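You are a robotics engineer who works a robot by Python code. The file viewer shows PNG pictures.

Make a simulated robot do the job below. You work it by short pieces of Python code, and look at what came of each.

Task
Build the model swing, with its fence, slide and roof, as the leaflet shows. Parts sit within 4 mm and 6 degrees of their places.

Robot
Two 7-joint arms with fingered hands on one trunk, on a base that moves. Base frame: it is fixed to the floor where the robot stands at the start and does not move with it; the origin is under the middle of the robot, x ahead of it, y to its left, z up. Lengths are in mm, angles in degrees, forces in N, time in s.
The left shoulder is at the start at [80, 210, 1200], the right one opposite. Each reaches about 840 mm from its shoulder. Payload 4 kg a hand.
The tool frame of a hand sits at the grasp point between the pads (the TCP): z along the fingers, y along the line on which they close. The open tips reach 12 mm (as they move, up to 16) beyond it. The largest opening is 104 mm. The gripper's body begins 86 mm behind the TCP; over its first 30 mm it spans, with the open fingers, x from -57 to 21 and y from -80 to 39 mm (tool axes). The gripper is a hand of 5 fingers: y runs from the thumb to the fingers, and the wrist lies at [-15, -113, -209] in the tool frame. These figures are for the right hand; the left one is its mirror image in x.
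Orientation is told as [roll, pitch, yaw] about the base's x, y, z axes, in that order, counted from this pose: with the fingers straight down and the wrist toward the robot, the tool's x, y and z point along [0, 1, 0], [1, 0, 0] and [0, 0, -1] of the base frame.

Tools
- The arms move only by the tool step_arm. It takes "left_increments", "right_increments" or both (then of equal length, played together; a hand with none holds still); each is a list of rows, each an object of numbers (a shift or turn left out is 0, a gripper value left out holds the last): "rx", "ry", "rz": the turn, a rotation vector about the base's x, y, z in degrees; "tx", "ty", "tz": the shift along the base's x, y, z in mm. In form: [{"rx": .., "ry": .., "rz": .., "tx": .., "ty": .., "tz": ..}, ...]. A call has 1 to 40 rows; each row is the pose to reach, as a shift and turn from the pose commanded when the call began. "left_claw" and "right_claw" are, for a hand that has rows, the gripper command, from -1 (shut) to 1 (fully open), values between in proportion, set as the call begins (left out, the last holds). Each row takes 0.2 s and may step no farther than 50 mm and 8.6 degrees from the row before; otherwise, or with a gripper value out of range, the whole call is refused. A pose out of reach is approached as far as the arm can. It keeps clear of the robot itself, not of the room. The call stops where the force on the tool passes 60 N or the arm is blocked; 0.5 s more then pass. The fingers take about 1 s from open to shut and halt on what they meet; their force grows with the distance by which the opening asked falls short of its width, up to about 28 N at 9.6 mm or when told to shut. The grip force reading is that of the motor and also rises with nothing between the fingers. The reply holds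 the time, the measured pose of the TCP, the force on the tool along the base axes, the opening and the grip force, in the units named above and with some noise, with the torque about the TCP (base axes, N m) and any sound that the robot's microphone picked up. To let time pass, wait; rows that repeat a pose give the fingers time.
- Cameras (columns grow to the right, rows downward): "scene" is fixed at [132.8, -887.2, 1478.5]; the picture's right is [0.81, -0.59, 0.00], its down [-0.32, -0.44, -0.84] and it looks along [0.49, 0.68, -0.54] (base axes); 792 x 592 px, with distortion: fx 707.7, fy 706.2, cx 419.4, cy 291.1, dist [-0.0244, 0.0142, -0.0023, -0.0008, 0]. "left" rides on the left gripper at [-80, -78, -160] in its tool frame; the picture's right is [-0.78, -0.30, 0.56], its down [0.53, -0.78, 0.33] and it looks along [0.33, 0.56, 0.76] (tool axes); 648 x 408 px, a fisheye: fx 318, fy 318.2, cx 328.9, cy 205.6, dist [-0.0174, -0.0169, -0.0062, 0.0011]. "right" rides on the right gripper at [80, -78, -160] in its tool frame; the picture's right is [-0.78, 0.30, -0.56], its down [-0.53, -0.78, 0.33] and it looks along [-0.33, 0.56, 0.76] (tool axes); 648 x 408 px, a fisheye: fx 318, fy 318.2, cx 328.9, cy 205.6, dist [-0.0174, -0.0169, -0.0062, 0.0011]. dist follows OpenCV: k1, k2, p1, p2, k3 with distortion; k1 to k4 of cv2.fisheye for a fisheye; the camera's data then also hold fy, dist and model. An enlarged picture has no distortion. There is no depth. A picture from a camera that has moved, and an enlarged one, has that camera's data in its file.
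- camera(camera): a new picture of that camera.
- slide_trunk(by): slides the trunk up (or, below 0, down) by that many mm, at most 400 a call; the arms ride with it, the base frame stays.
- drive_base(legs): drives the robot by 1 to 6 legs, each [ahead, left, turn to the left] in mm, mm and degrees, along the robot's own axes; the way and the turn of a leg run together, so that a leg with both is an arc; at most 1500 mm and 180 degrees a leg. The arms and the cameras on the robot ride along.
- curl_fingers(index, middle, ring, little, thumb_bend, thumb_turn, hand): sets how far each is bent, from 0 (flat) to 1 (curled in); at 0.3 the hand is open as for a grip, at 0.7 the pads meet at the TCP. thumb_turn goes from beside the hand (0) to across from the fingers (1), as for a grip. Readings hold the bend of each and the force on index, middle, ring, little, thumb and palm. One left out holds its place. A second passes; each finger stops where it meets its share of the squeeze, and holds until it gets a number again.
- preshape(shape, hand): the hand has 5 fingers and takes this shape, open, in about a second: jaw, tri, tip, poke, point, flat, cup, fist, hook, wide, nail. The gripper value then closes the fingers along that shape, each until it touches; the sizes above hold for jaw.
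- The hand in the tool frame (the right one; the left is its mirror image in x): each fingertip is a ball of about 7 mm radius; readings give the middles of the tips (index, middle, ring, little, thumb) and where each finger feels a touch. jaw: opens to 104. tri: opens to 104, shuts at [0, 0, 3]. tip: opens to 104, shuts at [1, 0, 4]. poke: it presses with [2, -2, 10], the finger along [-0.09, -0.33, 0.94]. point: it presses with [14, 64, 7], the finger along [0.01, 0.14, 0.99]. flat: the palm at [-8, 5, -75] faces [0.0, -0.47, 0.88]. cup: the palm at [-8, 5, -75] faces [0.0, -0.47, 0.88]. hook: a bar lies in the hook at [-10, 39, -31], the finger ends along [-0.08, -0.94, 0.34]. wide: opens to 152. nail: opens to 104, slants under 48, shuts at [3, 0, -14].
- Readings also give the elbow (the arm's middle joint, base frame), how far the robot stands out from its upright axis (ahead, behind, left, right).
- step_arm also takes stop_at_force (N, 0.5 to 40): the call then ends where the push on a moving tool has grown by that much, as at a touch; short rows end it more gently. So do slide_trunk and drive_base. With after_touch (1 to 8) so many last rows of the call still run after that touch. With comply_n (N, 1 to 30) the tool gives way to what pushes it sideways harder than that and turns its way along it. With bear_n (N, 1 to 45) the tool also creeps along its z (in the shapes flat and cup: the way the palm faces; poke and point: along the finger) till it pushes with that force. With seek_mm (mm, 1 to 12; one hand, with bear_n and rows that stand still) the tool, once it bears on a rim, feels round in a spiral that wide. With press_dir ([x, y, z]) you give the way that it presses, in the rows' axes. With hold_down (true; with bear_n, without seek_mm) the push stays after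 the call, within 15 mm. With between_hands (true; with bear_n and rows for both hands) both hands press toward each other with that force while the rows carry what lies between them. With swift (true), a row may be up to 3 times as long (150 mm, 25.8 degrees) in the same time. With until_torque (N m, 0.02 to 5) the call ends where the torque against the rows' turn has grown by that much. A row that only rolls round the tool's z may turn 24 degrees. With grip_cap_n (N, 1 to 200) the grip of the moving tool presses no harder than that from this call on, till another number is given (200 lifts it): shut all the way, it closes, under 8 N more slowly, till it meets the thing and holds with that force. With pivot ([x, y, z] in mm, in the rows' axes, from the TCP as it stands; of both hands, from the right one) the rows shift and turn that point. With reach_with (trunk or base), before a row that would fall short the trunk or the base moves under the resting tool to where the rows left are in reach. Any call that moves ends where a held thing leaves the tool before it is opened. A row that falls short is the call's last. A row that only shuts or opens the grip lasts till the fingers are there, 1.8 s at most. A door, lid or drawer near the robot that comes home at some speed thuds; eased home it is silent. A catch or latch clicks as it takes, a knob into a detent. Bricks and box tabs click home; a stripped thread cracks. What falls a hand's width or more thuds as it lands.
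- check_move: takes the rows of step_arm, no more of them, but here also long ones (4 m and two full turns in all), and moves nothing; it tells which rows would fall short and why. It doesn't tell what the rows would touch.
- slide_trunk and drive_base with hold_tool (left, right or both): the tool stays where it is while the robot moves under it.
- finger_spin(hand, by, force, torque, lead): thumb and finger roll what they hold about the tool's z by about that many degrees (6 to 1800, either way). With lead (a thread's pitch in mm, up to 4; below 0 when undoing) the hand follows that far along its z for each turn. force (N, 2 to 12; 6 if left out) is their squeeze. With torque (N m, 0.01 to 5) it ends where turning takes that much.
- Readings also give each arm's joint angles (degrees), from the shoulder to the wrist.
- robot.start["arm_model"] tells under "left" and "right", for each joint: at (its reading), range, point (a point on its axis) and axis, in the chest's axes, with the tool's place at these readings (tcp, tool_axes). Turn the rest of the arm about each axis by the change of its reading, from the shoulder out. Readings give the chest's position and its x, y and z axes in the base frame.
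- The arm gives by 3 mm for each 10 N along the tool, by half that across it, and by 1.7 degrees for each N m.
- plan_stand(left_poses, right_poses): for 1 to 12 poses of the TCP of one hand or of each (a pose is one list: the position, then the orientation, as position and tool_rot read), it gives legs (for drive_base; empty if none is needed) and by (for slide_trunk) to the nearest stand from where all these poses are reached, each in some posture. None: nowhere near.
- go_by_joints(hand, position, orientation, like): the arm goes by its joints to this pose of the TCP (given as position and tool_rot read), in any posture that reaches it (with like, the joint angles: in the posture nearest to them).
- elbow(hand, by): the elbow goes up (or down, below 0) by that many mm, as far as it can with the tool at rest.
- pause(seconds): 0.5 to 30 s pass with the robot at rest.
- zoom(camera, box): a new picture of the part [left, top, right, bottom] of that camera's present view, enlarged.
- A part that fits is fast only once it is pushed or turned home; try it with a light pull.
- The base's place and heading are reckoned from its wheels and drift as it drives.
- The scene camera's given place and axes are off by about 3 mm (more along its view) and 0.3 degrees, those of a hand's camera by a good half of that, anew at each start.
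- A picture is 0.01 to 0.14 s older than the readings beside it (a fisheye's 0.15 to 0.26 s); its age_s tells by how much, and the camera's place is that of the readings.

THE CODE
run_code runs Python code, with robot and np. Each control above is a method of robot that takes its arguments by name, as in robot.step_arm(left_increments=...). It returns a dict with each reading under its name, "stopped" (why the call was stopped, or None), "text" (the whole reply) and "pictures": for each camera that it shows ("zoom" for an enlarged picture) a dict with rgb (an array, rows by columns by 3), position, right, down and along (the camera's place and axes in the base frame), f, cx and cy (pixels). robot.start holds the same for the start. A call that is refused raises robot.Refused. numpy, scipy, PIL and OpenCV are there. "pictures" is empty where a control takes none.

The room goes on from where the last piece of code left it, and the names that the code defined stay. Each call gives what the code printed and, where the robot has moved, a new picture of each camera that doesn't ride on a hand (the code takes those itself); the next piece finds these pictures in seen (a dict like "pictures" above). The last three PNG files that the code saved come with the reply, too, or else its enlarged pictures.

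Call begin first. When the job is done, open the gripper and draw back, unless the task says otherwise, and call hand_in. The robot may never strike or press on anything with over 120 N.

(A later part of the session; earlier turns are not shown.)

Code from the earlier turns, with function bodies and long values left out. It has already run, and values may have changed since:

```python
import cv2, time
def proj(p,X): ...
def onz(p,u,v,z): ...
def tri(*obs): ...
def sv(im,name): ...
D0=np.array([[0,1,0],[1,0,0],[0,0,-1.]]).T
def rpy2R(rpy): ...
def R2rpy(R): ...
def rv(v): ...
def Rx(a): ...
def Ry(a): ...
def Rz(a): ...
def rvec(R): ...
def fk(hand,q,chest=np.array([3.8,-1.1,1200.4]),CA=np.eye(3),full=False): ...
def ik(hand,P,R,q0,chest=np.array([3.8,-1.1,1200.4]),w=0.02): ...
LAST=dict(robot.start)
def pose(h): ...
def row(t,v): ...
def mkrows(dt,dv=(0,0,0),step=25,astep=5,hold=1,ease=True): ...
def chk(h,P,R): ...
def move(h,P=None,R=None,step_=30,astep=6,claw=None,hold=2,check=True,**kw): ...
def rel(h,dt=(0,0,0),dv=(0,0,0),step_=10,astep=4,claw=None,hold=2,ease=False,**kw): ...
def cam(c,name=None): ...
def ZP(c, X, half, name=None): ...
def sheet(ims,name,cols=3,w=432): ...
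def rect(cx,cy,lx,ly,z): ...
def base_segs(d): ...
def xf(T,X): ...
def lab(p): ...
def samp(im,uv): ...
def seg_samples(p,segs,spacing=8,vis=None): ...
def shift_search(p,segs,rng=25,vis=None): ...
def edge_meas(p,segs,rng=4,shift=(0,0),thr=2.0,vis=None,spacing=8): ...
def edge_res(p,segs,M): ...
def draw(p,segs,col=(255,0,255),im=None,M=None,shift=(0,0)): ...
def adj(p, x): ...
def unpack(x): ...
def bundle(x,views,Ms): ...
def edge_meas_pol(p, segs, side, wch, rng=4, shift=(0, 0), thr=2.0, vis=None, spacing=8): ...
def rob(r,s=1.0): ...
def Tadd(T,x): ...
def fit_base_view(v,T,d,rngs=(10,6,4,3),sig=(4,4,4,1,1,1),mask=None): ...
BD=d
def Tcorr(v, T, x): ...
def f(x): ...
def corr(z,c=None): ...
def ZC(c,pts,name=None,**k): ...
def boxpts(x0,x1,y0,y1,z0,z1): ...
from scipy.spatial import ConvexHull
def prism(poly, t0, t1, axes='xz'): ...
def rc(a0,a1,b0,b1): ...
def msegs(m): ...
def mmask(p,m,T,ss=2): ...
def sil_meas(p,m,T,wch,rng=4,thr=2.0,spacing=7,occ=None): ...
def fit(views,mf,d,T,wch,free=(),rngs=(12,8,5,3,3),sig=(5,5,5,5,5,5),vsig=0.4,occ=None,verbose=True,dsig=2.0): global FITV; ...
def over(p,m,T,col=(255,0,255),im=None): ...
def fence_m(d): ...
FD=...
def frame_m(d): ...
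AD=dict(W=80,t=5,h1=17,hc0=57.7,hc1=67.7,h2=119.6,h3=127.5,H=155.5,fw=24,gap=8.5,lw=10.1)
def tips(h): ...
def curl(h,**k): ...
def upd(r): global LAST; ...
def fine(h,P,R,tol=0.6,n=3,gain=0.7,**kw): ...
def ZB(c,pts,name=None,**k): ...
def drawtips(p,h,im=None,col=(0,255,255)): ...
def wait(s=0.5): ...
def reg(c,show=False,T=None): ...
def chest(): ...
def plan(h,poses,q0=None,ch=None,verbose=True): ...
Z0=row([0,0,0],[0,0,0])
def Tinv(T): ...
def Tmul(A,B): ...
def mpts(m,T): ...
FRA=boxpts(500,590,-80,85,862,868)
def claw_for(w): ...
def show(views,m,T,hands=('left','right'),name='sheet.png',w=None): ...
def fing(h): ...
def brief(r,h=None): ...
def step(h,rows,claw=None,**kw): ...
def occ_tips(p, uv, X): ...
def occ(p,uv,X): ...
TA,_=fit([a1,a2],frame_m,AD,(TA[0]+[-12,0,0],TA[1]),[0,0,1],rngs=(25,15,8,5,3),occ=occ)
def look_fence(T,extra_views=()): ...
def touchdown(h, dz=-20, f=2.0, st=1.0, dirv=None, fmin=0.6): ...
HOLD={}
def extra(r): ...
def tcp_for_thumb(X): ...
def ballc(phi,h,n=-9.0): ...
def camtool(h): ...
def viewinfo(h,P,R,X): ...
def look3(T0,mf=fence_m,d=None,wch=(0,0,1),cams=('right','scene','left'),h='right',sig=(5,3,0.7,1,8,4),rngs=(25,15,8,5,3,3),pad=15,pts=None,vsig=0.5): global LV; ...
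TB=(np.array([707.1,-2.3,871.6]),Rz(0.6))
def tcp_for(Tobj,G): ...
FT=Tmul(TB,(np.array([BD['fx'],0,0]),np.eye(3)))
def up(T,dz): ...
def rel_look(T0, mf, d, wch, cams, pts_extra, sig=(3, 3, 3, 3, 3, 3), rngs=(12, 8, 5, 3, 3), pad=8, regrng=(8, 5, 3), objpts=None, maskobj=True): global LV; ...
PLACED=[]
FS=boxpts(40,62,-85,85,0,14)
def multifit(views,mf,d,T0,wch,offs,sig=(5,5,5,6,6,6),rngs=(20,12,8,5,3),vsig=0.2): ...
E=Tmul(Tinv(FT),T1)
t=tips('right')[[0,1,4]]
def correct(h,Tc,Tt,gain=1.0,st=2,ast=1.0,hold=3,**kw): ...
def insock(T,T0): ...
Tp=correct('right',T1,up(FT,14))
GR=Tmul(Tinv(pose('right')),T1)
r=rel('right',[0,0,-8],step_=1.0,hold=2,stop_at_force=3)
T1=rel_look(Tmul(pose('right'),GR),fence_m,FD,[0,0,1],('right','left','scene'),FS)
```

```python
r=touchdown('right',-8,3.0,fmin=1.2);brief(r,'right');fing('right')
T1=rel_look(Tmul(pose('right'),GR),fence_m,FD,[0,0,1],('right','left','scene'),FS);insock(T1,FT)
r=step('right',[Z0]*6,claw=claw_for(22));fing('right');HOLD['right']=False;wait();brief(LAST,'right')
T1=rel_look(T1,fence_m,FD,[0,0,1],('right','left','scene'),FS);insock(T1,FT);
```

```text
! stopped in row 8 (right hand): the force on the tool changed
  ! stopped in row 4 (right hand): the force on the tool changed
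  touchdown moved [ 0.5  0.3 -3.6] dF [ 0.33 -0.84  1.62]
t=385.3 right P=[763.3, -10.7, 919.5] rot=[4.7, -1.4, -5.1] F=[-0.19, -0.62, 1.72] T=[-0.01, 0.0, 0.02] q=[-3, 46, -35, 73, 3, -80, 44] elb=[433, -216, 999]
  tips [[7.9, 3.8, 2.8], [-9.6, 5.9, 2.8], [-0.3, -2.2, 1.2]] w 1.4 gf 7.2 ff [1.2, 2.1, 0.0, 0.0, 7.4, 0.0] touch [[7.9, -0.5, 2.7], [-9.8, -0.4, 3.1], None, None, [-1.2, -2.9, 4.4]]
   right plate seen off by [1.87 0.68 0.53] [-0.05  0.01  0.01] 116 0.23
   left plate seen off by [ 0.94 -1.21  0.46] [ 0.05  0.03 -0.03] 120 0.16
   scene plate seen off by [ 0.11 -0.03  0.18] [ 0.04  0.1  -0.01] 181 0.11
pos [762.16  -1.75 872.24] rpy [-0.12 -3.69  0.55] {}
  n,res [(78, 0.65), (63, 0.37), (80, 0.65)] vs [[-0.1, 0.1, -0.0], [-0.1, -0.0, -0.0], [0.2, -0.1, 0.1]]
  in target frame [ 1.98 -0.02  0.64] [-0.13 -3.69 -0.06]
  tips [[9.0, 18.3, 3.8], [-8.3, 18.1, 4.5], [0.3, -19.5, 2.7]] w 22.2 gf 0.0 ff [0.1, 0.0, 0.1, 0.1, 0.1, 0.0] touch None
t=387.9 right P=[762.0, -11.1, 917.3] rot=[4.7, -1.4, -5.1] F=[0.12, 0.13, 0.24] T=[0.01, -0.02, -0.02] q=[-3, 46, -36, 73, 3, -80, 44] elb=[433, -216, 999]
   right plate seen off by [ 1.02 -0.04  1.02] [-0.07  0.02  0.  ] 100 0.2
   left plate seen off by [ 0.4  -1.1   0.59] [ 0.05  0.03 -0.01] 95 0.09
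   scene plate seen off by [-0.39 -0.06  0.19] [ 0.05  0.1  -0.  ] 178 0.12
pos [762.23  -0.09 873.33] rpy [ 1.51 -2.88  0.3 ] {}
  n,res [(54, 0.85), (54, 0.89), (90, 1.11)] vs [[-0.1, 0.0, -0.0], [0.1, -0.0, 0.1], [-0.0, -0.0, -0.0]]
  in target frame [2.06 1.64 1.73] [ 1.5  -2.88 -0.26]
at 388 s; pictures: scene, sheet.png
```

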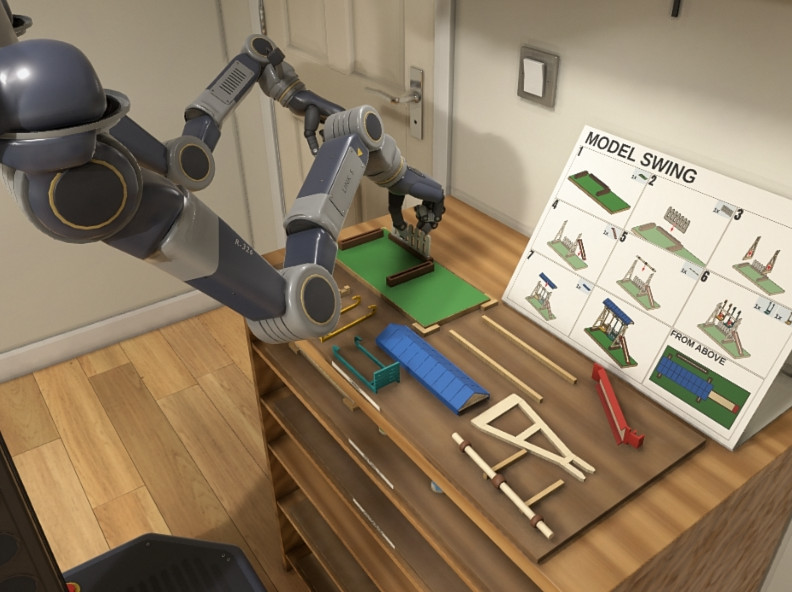

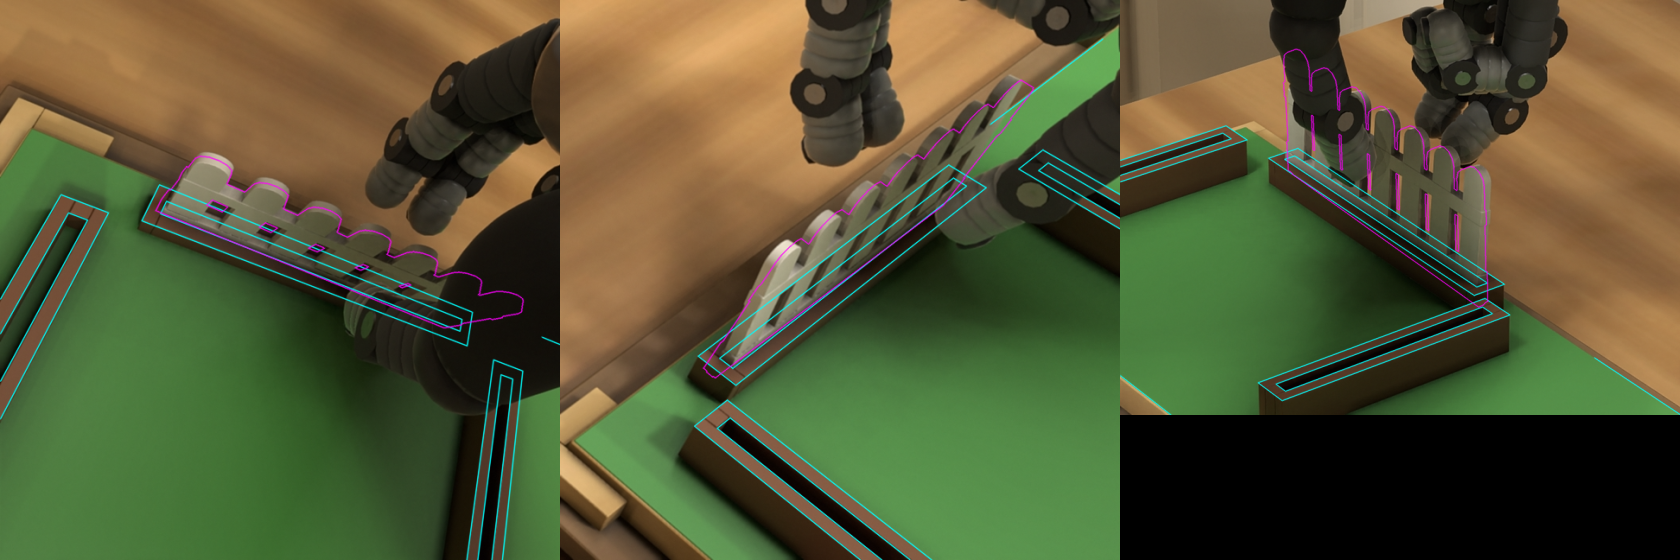

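```python
def hull_eq(X): return ConvexHull(X).equations
def static_hulls():
    H=[]
    for s in(1,-1): H.append(xf(TB,boxpts(-44.2,44.2,s*75-6.6,s*75+6.6,-1,14.3)))
    H.append(xf(TB,boxpts(46.9,59.3,-59.2,59.2,-1,10.3)))
    for m,T in PLACED: H+=[xf(T,V) for V,E in m]
    return [hull_eq(h) for h in H]
SH_=static_hulls()
def occ_static(p,X,shrink=0.0):
    O=np.asarray(p['position']);Dv=X-O;o=np.zeros(len(X),bool);L=np.linalg.norm(Dv,axis=1)
    for eq in SH_:
        a=Dv@eq[:,:3].T;b=-(eq[:,:3]@O+eq[:,3]+shrink)
        with np.errstate(divide='ignore',invalid='ignore'): t=b/a
        t0=np.max(np.where(a<0,t,-np.inf),axis=1);t1=np.min(np.where(a>0,t,np.inf),axis=1)
        o|=(t0<t1)&(t0<1-0.3/L)&(t1>0)
    return o
def occ(p,uv,X):
    o=occ_tips(p,uv,X) if 'tools' in p else np.zeros(len(uv),bool)
    return o|occ_static(p,X)
def rel_look(T0,mf,d,wch,cams,pts_extra,sig=(3,3,3,3,3,3),rngs=(12,8,5,3,3),pad=8,regrng=(8,5,3),objpts=None,offs=None,free=()):
    m=mf(d);out=[];msg=''
    for c in cams:
        v=ZC(c,np.r_[mpts(m,T0) if objpts is None else xf(T0,objpts),xf(TB,pts_extra)],pad=pad)
        K=cv2.dilate(np.maximum.reduce([mmask(v,m,T0,1)]+[mmask(v,mm,TT,1) for mm,TT in PLACED]),np.ones((11,11),np.uint8))
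        def vis(p,X,i):
            uv=proj(p,X);k=K[np.clip(uv[:,1].astype(int),0,K.shape[0]-1),np.clip(uv[:,0].astype(int),0,K.shape[1]-1)]
            return (k==0)&~occ_tips(p,uv,X)
        try:
            T1,M,e=fit_base_view(v,TB,BD,regrng,sig=(1.5,1.5,1.5,.15,.15,.15),mask=vis)
        except Exception as ex: T1,M,e=TB,[],9
        msg+=' | %s off %s n=%d e=%.2f'%(c,(T1[0]-TB[0]).round(1),len(M),e)
        if len(M)<25 or e>0.8: T1=TB
        A=Tmul(TB,Tinv(T1));q=dict(v);q['position']=xf(A,v['position'])
        for k in('right','down','along'):q[k]=A[1]@v[k]
        q['A']=A;out.append(q)
    print(msg)
    if offs: T1=multifit(out,mf,d,T0,wch,offs,sig=sig)
    else: T1,_=fit(out,mf,d,T0,wch,rngs=rngs,sig=sig,vsig=0.2,occ=occ,free=free)
    ims=[over(v,m,T1,im=draw(v,xf(TB,base_segs(BD)),col=(0,255,255))) for v in out];n=len(ims);sheet(ims,'sheet.png',min(n,3),700 if n<3 else 560)
    global LV;LV=out
    return T1
r=rel('right',[0,0,40],step_=6,hold=0);move('right',[690,-130,1000],rpy2R([10,0,10]));wait()
T1=rel_look(FT,fence_m,FD,[0,0,1],('right','left','scene'),FS);insock(T1,FT);
```

```text
| right off [2.  0.2 1.3] n=115 e=0.45 | left off [ 0.5 -1.2  0.3] n=123 e=0.12 | scene off [-0.5 -0.2  0.3] n=172 e=0.12
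pos [759.99  -1.36 871.99] rpy [-0.02  3.38  0.62] {}
  n,res [(154, 0.26), (75, 0.18), (166, 0.3)] vs [[-0.0, -0.1, 0.0], [-0.0, 0.1, -0.1], [0.1, -0.0, 0.1]]
  in target frame [-0.19  0.38  0.39] [-0.02  3.38  0.02]
at 392 s; pictures: scene, sheet.png
```

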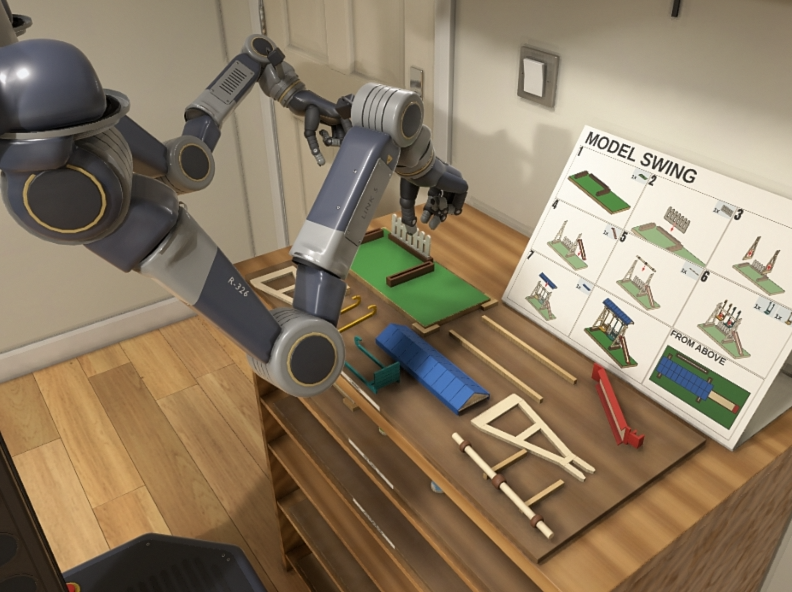

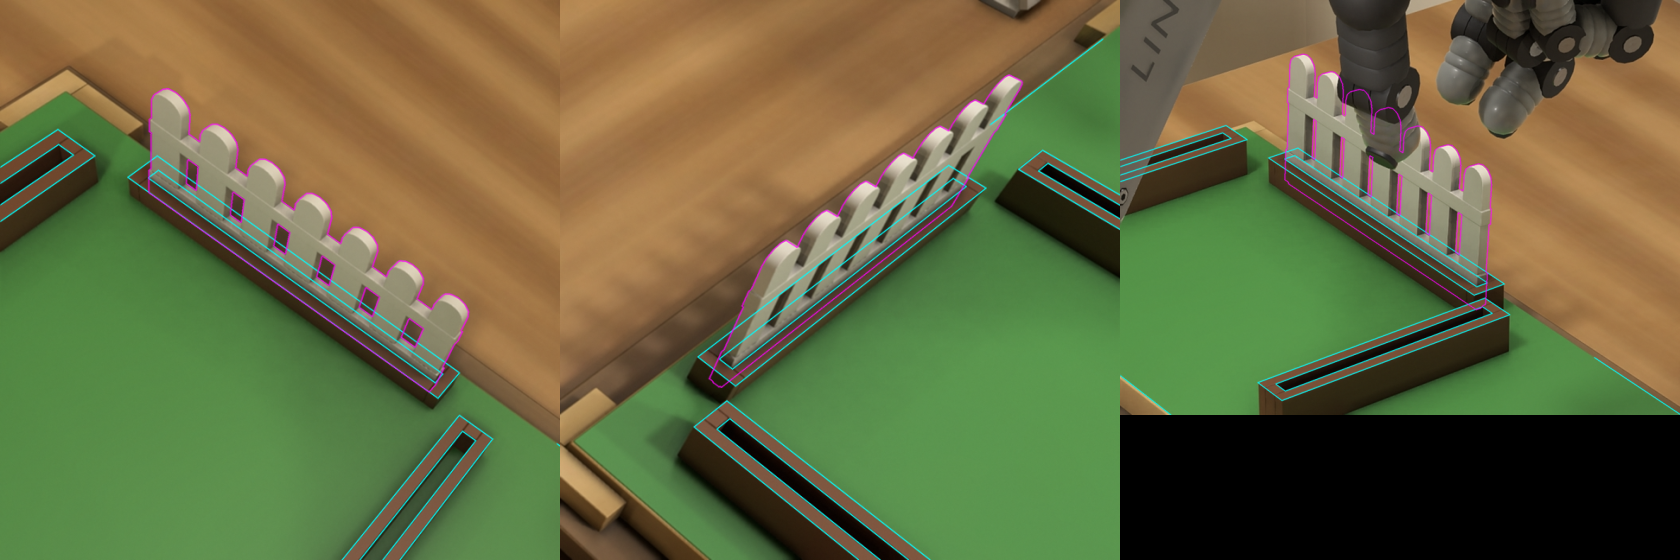

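```python
PLACED=[(fence_m(FD),T1)];SH_=static_hulls()
move('right',[640,-400,1060],rpy2R([10,-10,10]))
SR=Tmul(TB,(np.array([0,-75.,0]),np.eye(3)));SL=Tmul(TB,(np.array([0,75.,0]),np.eye(3)))
move('left',[600,130,1000],D0,claw=claw_for(32),grip_cap_n=200);wait()
a1=ZC('left',FRA);TA,_=fit([a1],frame_m,AD,(np.array([533.5,81,863.5]),TA[1]),[0,0,1],sig=(3,3,.3,.2,.2,2),vsig=0.01,occ=occ)
G=xf(TA,[0,0,137]);Rg=rpy2R([0,-1.3,0.7]);G[2]=875.8
GA=Tmul(Tinv((G,Rg)),TA)
q=plan('left',[(G+[0,0,40],Rg),(G,Rg)]+[tcp_for((TA[0]+[0,0,8],Rx(-a)@TA[1]),GA) for a in (30,60,90)]+[tcp_for(up(SR,30),GA),tcp_for(SR,GA),tcp_for(SL,GA)])
move('left',G+[0,0,40],Rg);move('left',G+[0,0,10],Rg,step_=10);wait();fine('left',G+[0,0,10],Rg);wait();fing('left');brief(LAST,'left')
a1=ZC('left',xf(TA,boxpts(-40,40,0,0,60,160)));T1,_=fit([a1],frame_m,AD,TA,[0,0,1],sig=(3,3,.3,.2,.2,1),vsig=0.01,occ=occ)
t=tips('left')[[0,1,4]];print('local',(t-T1[0])@T1[1]);show([a1],frame_m(AD),T1,('left',))
```

```text
pose error [ 2.1 -0.4  1. ] [0.06 0.21 0.02]
pos [534.19  82.08 863.42] rpy [90.24  0.06  0.61] {}
  n,res [(298, 0.29)] vs [[-0.0, -0.0, 0.0]]
left [536. -55. 916.] err 0.0 path 0.0 q [ -43.   21.  -11.  106.  -27. -101.   44.] margin 14.0 elbow [293. 153. 930.] wrist [ 417.  -41. 1122.]
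left [536. -55. 876.] err 0.0 path 0.0 q [-43.  16. -12. 103. -28. -94.  48.] margin 21.0 elbow [276. 171. 923.] wrist [ 417.  -41. 1082.]
left [536. -30. 951.] err 0.0 path 0.0 q [-33.   5.  -1. 124.  -1. -83.  45.] margin 23.0 elbow [235. 206. 917.] wrist [ 417.   85. 1123.]
left [536.  24. 996.] err 0.0 path 0.0 q [-17.  -8.  15. 127.  46. -68.  30.] margin 20.0 elbow [166. 223. 923.] wrist [ 417.  210. 1088.]
left [ 536.   94. 1008.] err 0.0 path 0.0 q [ -4. -14.  24. 111.  92. -71.  10.] margin 36.0 elbow [139. 209. 930.] wrist [417. 301. 995.]
left [ 708.  -64. 1039.] err 0.0 path 0.0 q [-19.  20.  10.  85.  71. -45.  21.] margin 62.0 elbow [304. 180. 929.] wrist [ 587.  141. 1023.]
left [ 708.  -64. 1009.] err 0.0 path 0.0 q [-19.  18.  11.  81.  77. -43.  13.] margin 66.0 elbow [297. 182. 926.] wrist [587. 141. 993.]
left [ 706.   86. 1009.] err 0.0 path 0.0 q [ -2.  19.  19.  81.  80. -69.  10.] margin 46.0 elbow [306. 202. 927.] wrist [586. 291. 993.]
  at [536.3 -54.9 885.8] [-0.1 -1.   0.5] err [0.65 0.01 0.  ]
  tips [[-9.6, 22.5, 4.1], [9.3, 22.8, 4.6], [-0.6, -23.5, 2.6]] w 30.3 gf 0.0 ff [0.0, 0.0, 0.0, 0.1, 0.0, 0.0] touch None
t=407.8 left P=[536.3, -55.0, 885.8] rot=[-0.1, -1.0, 0.5] F=[0.39, 0.28, 0.26] T=[-0.01, -0.04, -0.01] q=[-43, 16, -12, 104, -27, -96, 47] elb=[278, 167, 926]
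pos [533.06  81.23 863.29] rpy [90.37  0.06  0.87] {}
  n,res [(89, 0.59)] vs [[0.0, 0.0, 0.0]]
local [[ 23.66  19.78 145.89]
 [ 24.09  19.13 127.  ]
 [-22.3   20.36 136.59]]
at 408 s; pictures: scene, sheet.png
```

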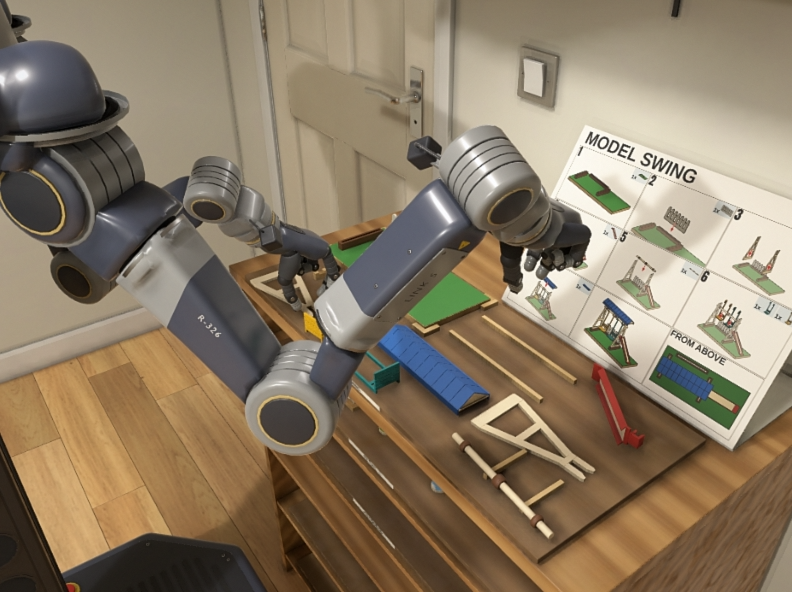

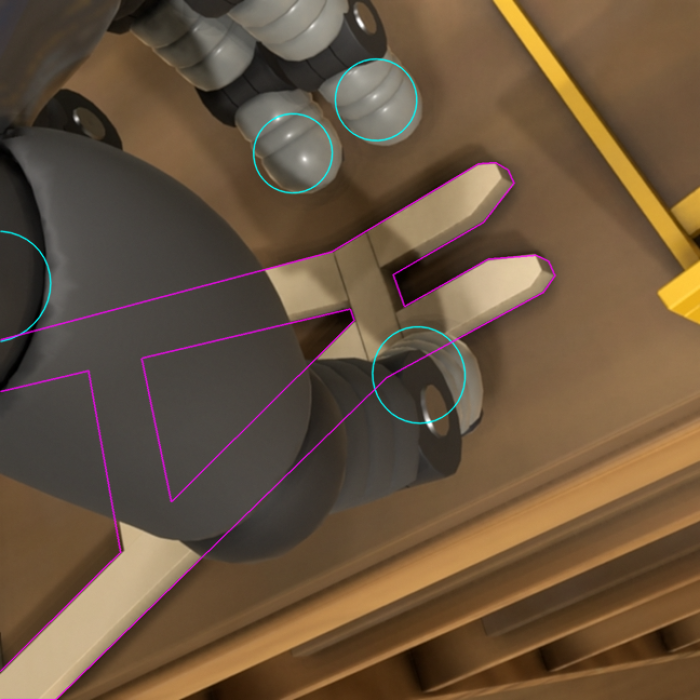

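```python
r=touchdown('left',-16,2.0);brief(r,'left');fing('left');print(tips('left')[[0,1,4]])
r=step('left',[Z0]*8,claw=-1,grip_cap_n=5,bear_n=2);brief(r,'left');fing('left');HOLD['left']=True
print(tips('left')[[0,1,4]])
for i in range(3):
    r=rel('left',[0,0,2.5],step_=2.5,hold=1);fing('left')
    if r['stopped']:break
wait(3);fing('left')
T1=look3((TA[0]+[0,0,6],TA[1]),frame_m,AD,cams=('left','scene'),h='left',sig=(8,8,5,5,5,8))
```

```text
! stopped in row 14 (left hand): the force on the tool changed
  touchdown moved [ -1.    0.  -12.5] dF [ 0.28 -0.16 -0.26]
t=412.6 left P=[535.3, -55.0, 873.3] rot=[-0.1, -1.0, 0.5] F=[0.15, 0.13, -0.06] T=[0.04, -0.01, -0.01] q=[-43, 15, -12, 103, -28, -94, 48] elb=[271, 173, 921]
  tips [[-9.6, 22.5, 4.1], [9.3, 22.8, 4.6], [-0.6, -23.5, 2.6]] w 30.7 gf 0.0 ff [0.1, 0.1, 0.0, 0.1, 0.0, 0.1] touch None
[[557.95 -64.41 869.61]
 [558.1  -45.51 869.08]
 [511.86 -55.81 870.29]]
t=415.0 left P=[534.6, -57.0, 874.3] rot=[-0.1, -1.0, 0.5] F=[0.19, 0.04, 2.44] T=[0.02, -0.04, -0.01] q=[-43, 15, -12, 103, -28, -94, 48] elb=[275, 171, 925]
  tips [[-8.9, 10.8, 4.6], [8.4, 14.3, 3.5], [0.4, -12.5, 2.0]] w 12.1 gf 5.0 ff [1.8, 1.8, 0.0, 0.0, 3.5, 0.0] touch [[-12.2, 9.9, 10.8], [5.6, 10.4, 11.3], None, None, [4.2, -13.8, 9.7]]
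[[545.56 -65.81 869.9 ]
 [548.89 -48.48 871.04]
 [522.13 -56.71 872.08]]
  tips [[-8.4, 10.3, 3.1], [8.4, 14.3, 3.5], [0.4, -12.5, 2.0]] w 12.1 gf 4.7 ff [1.0, 1.5, 0.0, 0.1, 2.9, 0.1] touch [[-12.8, 10.0, 10.4], [8.0, 11.9, 11.4], None, None, [4.9, -12.6, 9.6]]
  tips [[-8.4, 10.3, 3.1], [8.4, 14.3, 3.5], [0.4, -12.5, 2.0]] w 12.1 gf 5.7 ff [1.0, 1.4, 0.1, 0.0, 2.7, 0.0] touch [[-12.9, 9.8, 11.1], [8.6, 12.2, 11.0], None, None, [4.7, -12.1, 9.5]]
  tips [[-8.4, 10.3, 3.1], [8.4, 14.3, 3.5], [0.4, -12.5, 2.0]] w 12.1 gf 4.8 ff [1.0, 1.3, 0.0, 0.0, 2.7, 0.0] touch [[-12.9, 9.7, 10.3], [9.3, 12.5, 10.8], None, None, [5.1, -11.9, 10.0]]
  tips [[-8.4, 10.3, 3.1], [8.4, 14.3, 3.5], [0.4, -12.5, 2.0]] w 12.1 gf 4.5 ff [1.2, 1.3, 0.1, 0.0, 2.7, 0.0] touch [[-13.1, 9.6, 11.1], [8.1, 13.0, 10.6], None, None, [4.9, -12.0, 10.5]]
pos [540.97  81.08 867.51] rpy [89.    0.37 -3.14] {}
  n,res [(37, 0.22), (112, 0.26)] vs [[0.2, 0.0, 0.1], [-0.2, -0.0, -0.1]]
  tips local [[11.0, 8.5, 144.2], [13.9, 8.4, 127.2], [-12.4, 9.1, 136.9]]
at 420 s; pictures: scene, sheet.png
```

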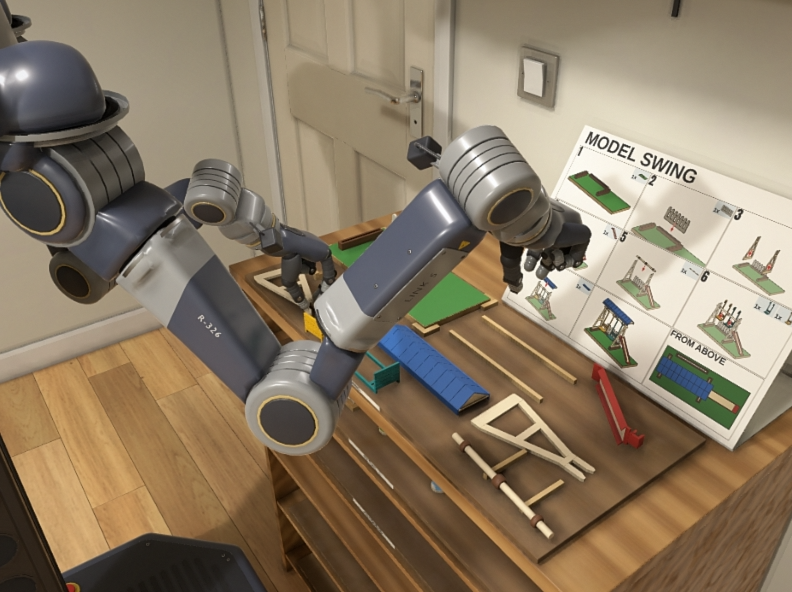

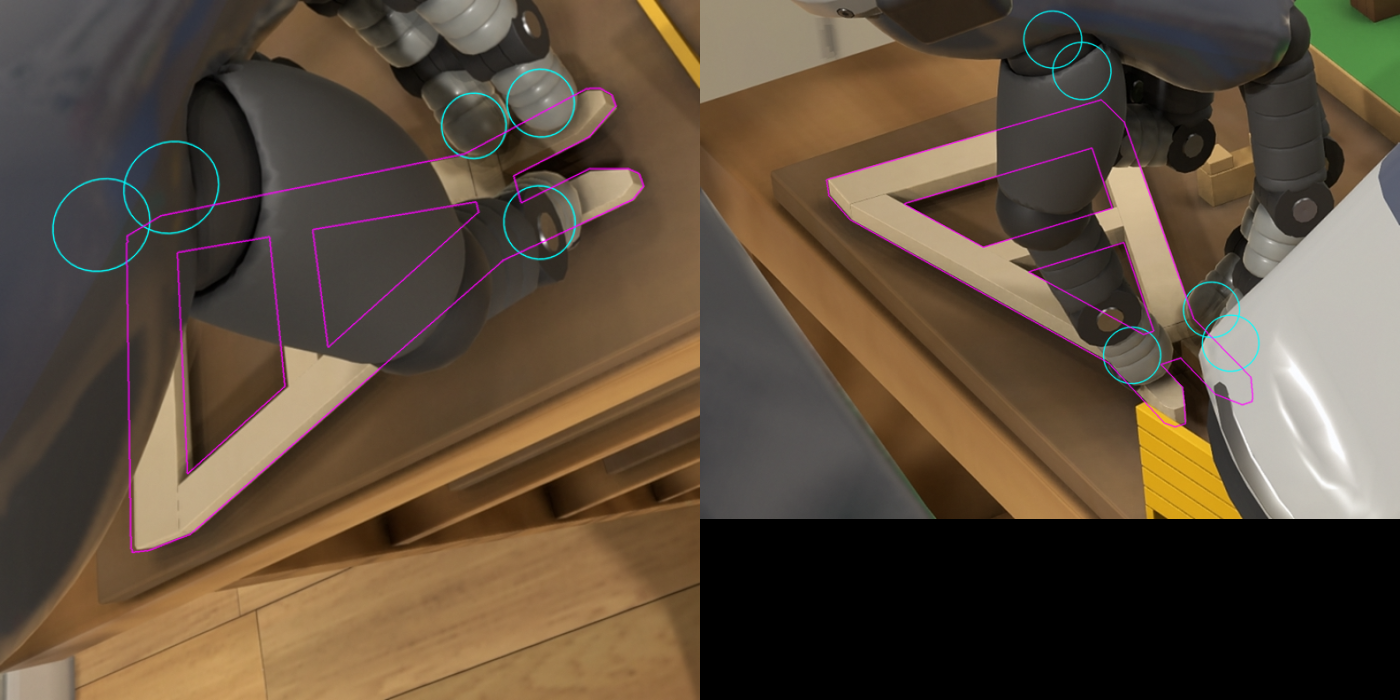

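```python
GA=Tmul(Tinv(pose('left')),T1)
def objmove(h,G,Tt,step_=12,astep=4,check=True,hold=2,**kw):
    # moves so that the object's origin goes straight while it turns
    P,R=pose(h);Tc=Tmul((P,R),G);dv=rvec(Tt[1]@Tc[1].T);dt=Tt[0]-Tc[0];L=np.linalg.norm(G[0])
    n=int(np.ceil(1.5*max((np.linalg.norm(dt)+np.radians(np.linalg.norm(dv))*L)/step_,np.linalg.norm(dv)/astep)));n=min(max(n,1),40-hold)
    s=np.arange(1,n+1)/n;s=3*s**2-2*s**3;rows=[]
    for a in s:
        Pn,Rn=tcp_for((Tc[0]+a*dt,rv(dv*a)@Tc[1]),G);rows.append(row(Pn-P,dv*a))
    rows+=[rows[-1]]*hold
    if check:
        t=robot.check_move(**{h+'_increments':rows})['text']
        if not t.startswith('every row is in reach'): print(t);raise Exception('unreachable')
    return step(h,rows,**kw)
move('right',[560,-430,1100],rpy2R([10,-20,10]))
r=objmove('left',GA,(np.array([541,70,873.]),Rz(0.6)@Rx(45)));brief(r,'left');fing('left');wait()
T1=look3(Tmul(pose('left'),GA),frame_m,AD,cams=('left','scene'),h='left',sig=(8,8,5,5,5,8));G2=Tmul(Tinv(pose('left')),T1);insock(G2,GA);
```

```text
t=425.5 left P=[543.4, -18.9, 979.1] rot=[-44.0, 1.4, 5.0] F=[0.15, -0.22, -0.25] T=[-0.03, 0.01, 0.01] q=[-27, 1, 5, 128, 13, -76, 47] elb=[215, 216, 914]
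  tips [[-8.9, 10.2, 3.7], [8.4, 14.3, 3.5], [-0.2, -10.9, 2.1]] w 12.1 gf 5.1 ff [1.1, 1.3, 0.0, 0.0, 2.6, 0.0] touch [[-13.0, 9.8, 12.1], [10.1, 12.0, 11.4], None, None, [4.3, -12.5, 9.5]]
pos [540.97  68.84 870.94] rpy [44.77 -0.27  1.09] {}
  n,res [(28, 0.36), (130, 0.26)] vs [[0.6, -0.1, 0.3], [-0.6, 0.1, -0.3]]
  tips local [[12.2, 10.2, 146.8], [15.0, 10.8, 129.2], [-9.5, 11.4, 139.6]]
  in target frame [-0.4  -3.28 -2.08] [-0.38 -0.34 -0.14]
at 426 s; pictures: scene, sheet.png
```

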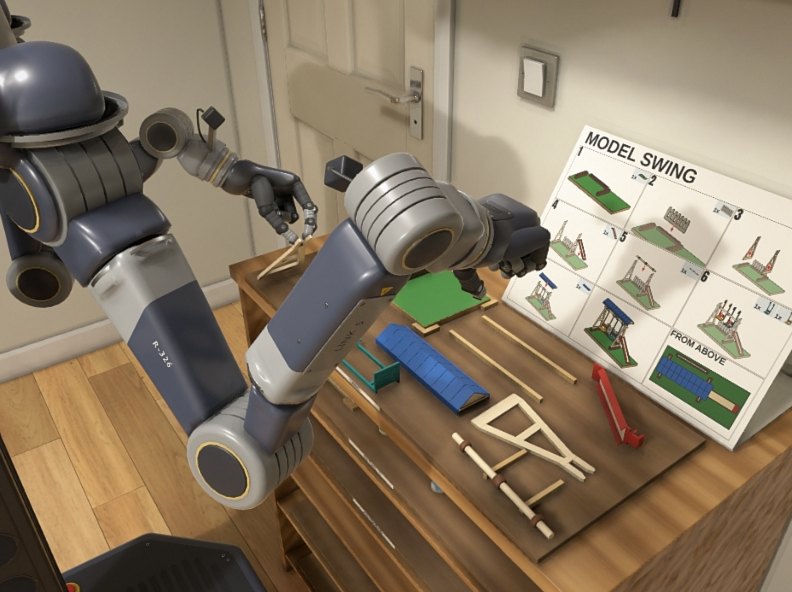

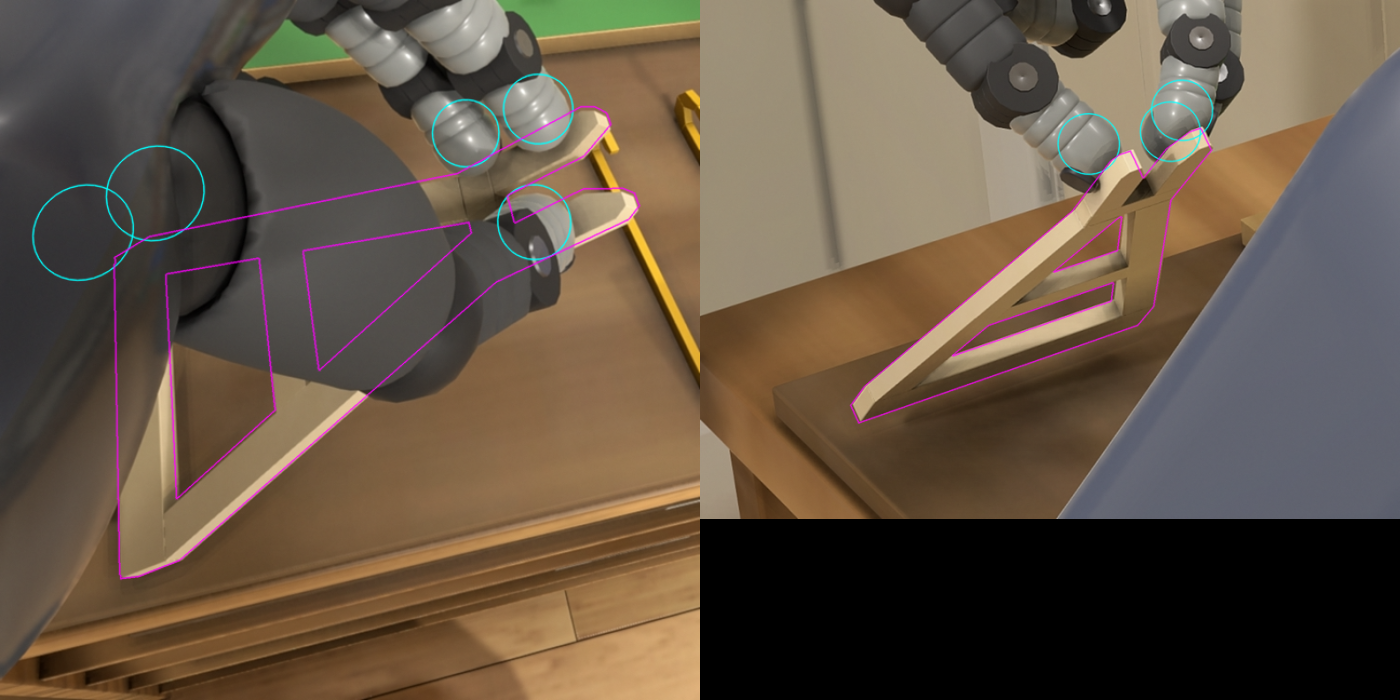

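```python
r=objmove('left',GA,(np.array([555,60,900.]),Rz(0.6)));brief(r,'left');fing('left')
r=objmove('left',GA,up(SR,36),step_=18);brief(r,'left');fing('left')
P=np.array([680,-270,950.]);R=rpy2R([15,0,0]);print(viewinfo('right',P,R,SR[0]+[0,0,50]))
move('right',P,R);wait();brief(LAST,'right')
RS=boxpts(-46,62,-85,-30,0,14)
T1=rel_look(Tmul(pose('left'),GA),frame_m,AD,[0,0,1],('right','scene'),RS,rngs=(20,12,8,5,3,3));insock(T1,SR);
```

```text
t=430.1 left P=[555.2, 72.9, 1036.5] rot=[-89.0, 3.3, 1.9] F=[-0.36, -0.05, -0.1] T=[-0.01, 0.02, 0.04] q=[-7, -9, 23, 116, 83, -68, 22] elb=[162, 214, 925]
  tips [[-8.9, 10.2, 3.7], [8.4, 14.3, 3.5], [-0.2, -10.9, 2.1]] w 12.1 gf 5.0 ff [0.9, 1.3, 0.1, 0.0, 2.4, 0.1] touch [[-13.1, 9.7, 10.8], [11.1, 12.5, 10.4], None, None, [4.6, -13.1, 10.0]]
t=434.6 left P=[707.6, -66.7, 1042.6] rot=[-89.3, 3.7, 2.0] F=[-0.04, 0.03, 0.0] T=[0.0, 0.01, -0.01] q=[-19, 20, 11, 88, 65, -47, 30] elb=[306, 178, 931]
  tips [[-8.9, 10.2, 3.7], [8.4, 14.3, 3.5], [-0.2, -10.9, 2.1]] w 12.1 gf 4.7 ff [0.9, 1.3, 0.0, 0.0, 2.5, 0.1] touch [[-13.2, 9.8, 11.0], [11.0, 12.4, 10.6], None, None, [5.5, -13.1, 9.5]]
(array([ 602., -234., 1125.]), np.float64(279.0), np.float64(106.0), np.float64(135.0))
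t=438.3 right P=[678.9, -269.4, 949.0] rot=[15.0, -0.2, -0.1] F=[-0.38, 0.63, 0.33] T=[-0.03, 0.04, 0.01] q=[48, 35, -36, 98, 38, -86, 6] elb=[324, -337, 963]
 | right off [ 0.8 -0.6  0.5] n=140 e=0.18 | scene off [-0.5 -0.   0.2] n=67 e=0.19
pos [708.43 -80.06 904.9 ] rpy [-0.78 -0.32  0.59] {}
  n,res [(187, 0.24), (7, 1.45)] vs [[-0.0, 0.0, 0.0], [-0.0, 0.0, 0.0]]
  in target frame [ 0.52 -2.77 33.3 ] [-0.78 -0.32 -0.01]
at 438 s; pictures: scene, sheet.png
```

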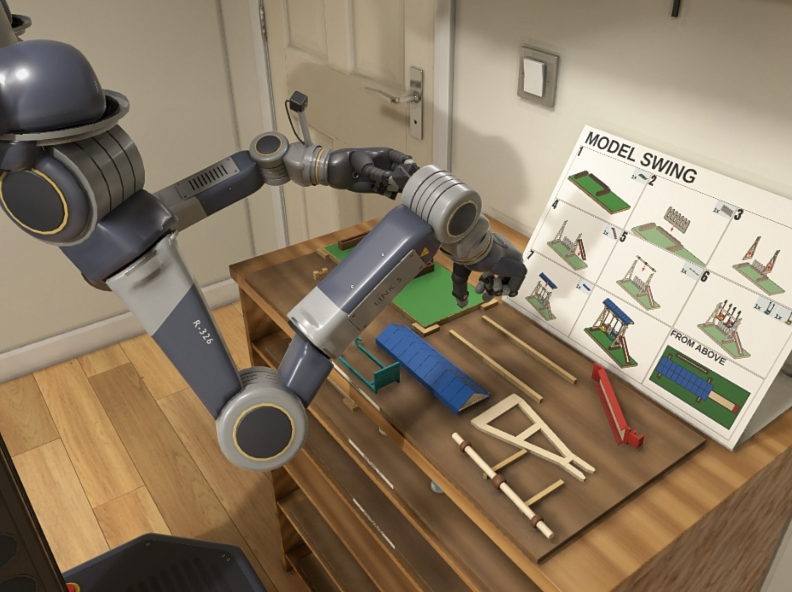

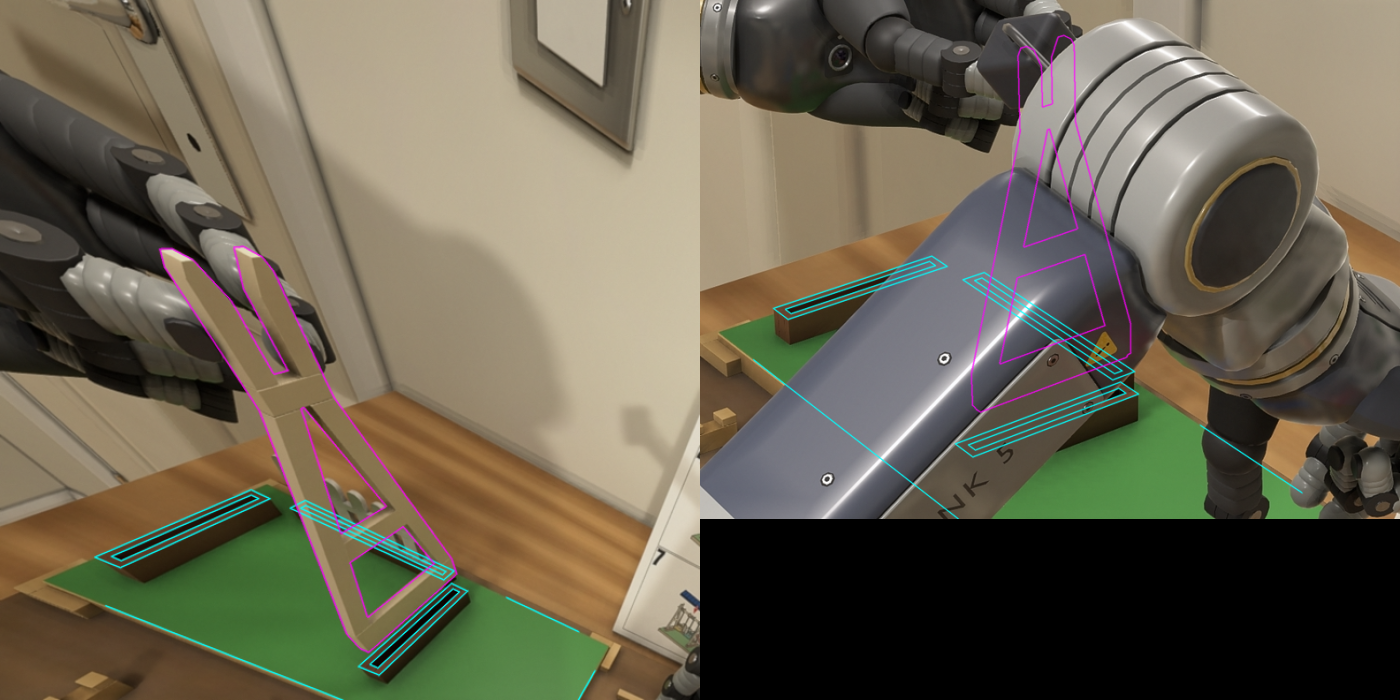

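```python
Tp=correct('left',T1,up(SR,19),st=3);GA=Tmul(Tinv(pose('left')),Tp);fing('left')
OB=boxpts(-42,42,-3,3,0,75)
T1=rel_look(Tp,frame_m,AD,[0,0,1],('right',),RS,objpts=OB,sig=(2,2,2,1,1,1));insock(T1,SR);v_a=LV[0]
P=np.array([640,-185,945.]);R=rpy2R([0,-35,0]);print(viewinfo('right',P,R,SR[0]+[0,0,30]))
move('right',P,R);wait();brief(LAST,'right')
T1=rel_look(T1,frame_m,AD,[0,0,1],('right','scene'),RS,objpts=OB,sig=(2,2,2,1,1,1));insock(T1,SR)
T1,_=fit(LV+[v_a],frame_m,AD,T1,[0,0,1],rngs=(5,3,3),vsig=0.2,occ=occ);insock(T1,SR);
```

```text
tips [[-8.9, 10.2, 3.7], [8.4, 14.3, 3.5], [-0.2, -10.9, 2.1]] w 12.0 gf 4.6 ff [0.9, 1.5, 0.0, 0.1, 2.3, 0.0] touch [[-13.0, 10.2, 11.2], [10.4, 11.2, 11.4], None, None, [4.6, -13.0, 9.3]]
 | right off [ 0.7 -1.   0.7] n=115 e=0.14
pos [708.31 -77.75 890.73] rpy [-0.08 -0.07  0.76] {}
  n,res [(201, 0.31)] vs [[0.0, -0.0, 0.0]]
  in target frame [ 0.42 -0.46 19.13] [-0.08 -0.07  0.16]
(array([ 484., -105., 1031.]), np.float64(260.0), np.float64(176.0), np.float64(178.0))
t=443.5 right P=[640.3, -186.0, 945.0] rot=[0.3, -34.9, -0.4] F=[-0.09, 0.31, -0.05] T=[0.0, -0.01, 0.02] q=[48, -15, -44, 121, 2, -39, -13] elb=[156, -150, 935]
 | right off [-0.5 -0.4  0.6] n=66 e=0.20 | scene off [-0.  -0.  -0.3] n=19 e=0.04
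pos [707.97 -76.89 890.51] rpy [ 0.13 -0.06  0.56] {}
  n,res [(58, 0.07), (2, 0.09)] vs [[0.0, -0.0, 0.0], [0.0, -0.0, 0.0]]
  in target frame [ 0.09  0.41 18.91] [ 0.13 -0.06 -0.04]
pos [708.59 -77.02 890.09] rpy [-0.04 -0.08  0.53] {}
  n,res [(59, 0.2), (2, 1.3), (202, 0.47)] vs [[0.0, -0.1, -0.0], [0.0, -0.0, 0.0], [-0.0, 0.2, 0.0]]
  in target frame [ 0.71  0.27 18.49] [-0.04 -0.08 -0.07]
at 444 s; pictures: scene, sheet.png
```

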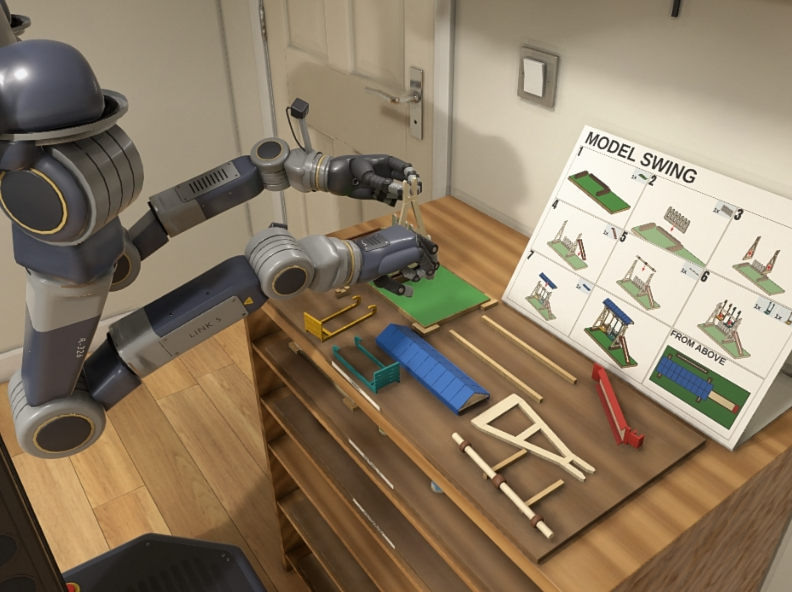

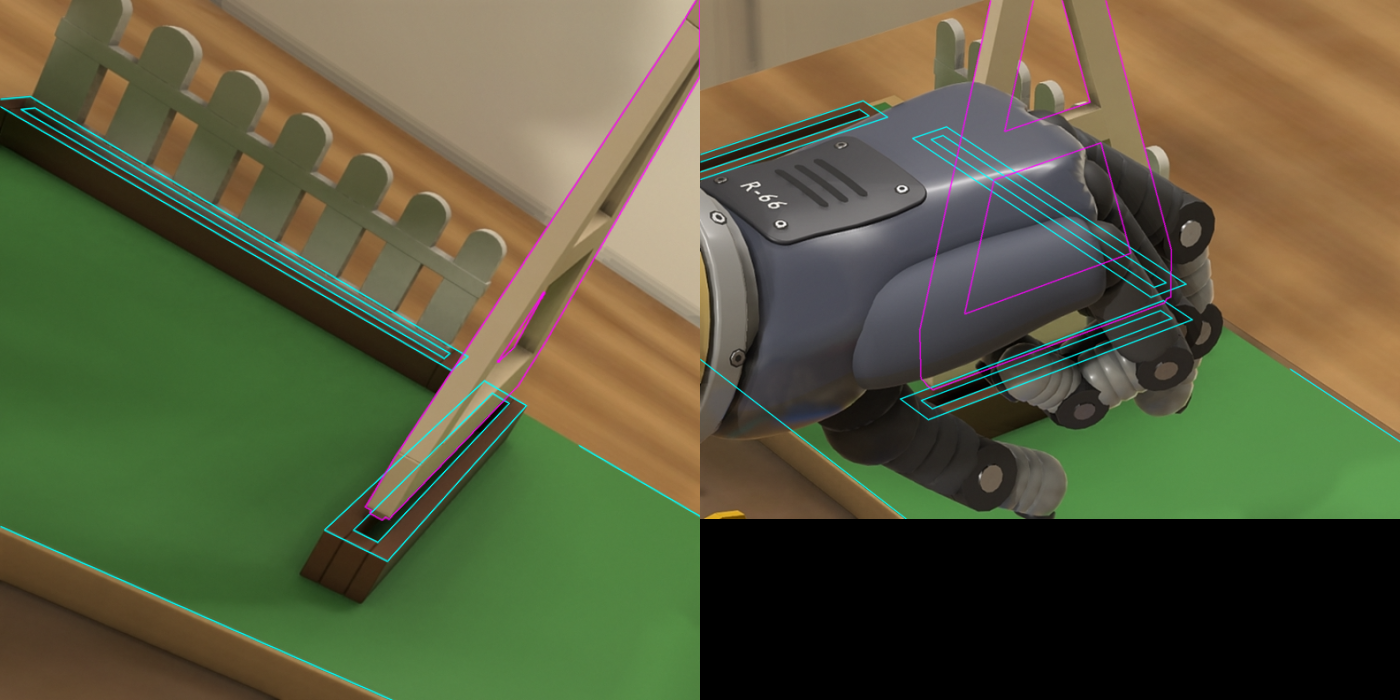

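```python
GA=Tmul(Tinv(pose('left')),T1)
r=rel('left',[-0.5,-0.2,-3],step_=1.0,hold=2,stop_at_force=2.5);wait();insock(Tmul(pose('left'),GA),SR)
T1=rel_look(Tmul(pose('left'),GA),frame_m,AD,[0,0,1],('right',),RS,objpts=OB,sig=(.5,2,1,.5,.5,.5));E=insock(T1,SR)
if abs(E[0][1])<1.1 and abs(E[0][0])<1.1:
    r=rel('left',[0,0,-5],step_=1.0,hold=2,stop_at_force=2.5);wait();brief(LAST,'left');fing('left');insock(Tmul(pose('left'),GA),SR)
    T1=rel_look(Tmul(pose('left'),GA),frame_m,AD,[0,0,1],('right',),RS,objpts=OB,sig=(.5,2,2,1,1,1));E=insock(T1,SR)
```

```text
in target frame [ 0.98  0.07 14.19] [-0.04 -0.08 -0.17]
 | right off [-0.5 -0.5  0.5] n=58 e=0.13
pos [708.92 -77.04 886.05] rpy [ 0.1  -0.05  0.54] {}
  n,res [(62, 0.08)] vs [[-0.0, -0.0, -0.0]]
  in target frame [ 1.04  0.25 14.45] [ 0.1  -0.05 -0.06]
t=448.1 left P=[706.8, -65.3, 1021.4] rot=[-88.6, 4.0, 2.1] F=[0.31, 0.3, -0.41] T=[0.02, 0.02, 0.01] q=[-19, 19, 11, 85, 67, -46, 26] elb=[300, 180, 929]
  tips [[-8.9, 10.2, 3.7], [8.4, 14.3, 3.5], [-0.2, -10.9, 2.1]] w 12.0 gf 5.1 ff [1.0, 1.4, 0.0, 0.0, 2.3, 0.1] touch [[-12.4, 10.2, 10.8], [11.4, 12.0, 11.2], None, None, [6.0, -12.9, 9.7]]
  in target frame [-1.23 -1.51 10.29] [-0.04 -0.08 -0.17]
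 | right off [-0.4 -0.4  0.4] n=57 e=0.18
pos [706.66 -77.48 881.84] rpy [ 0.14 -0.    0.56] {}
  n,res [(37, 0.13)] vs [[0.0, -0.0, 0.0]]
  in target frame [-1.22 -0.18 10.24] [ 0.14 -0.   -0.04]
at 448 s; pictures: scene, sheet.png
```

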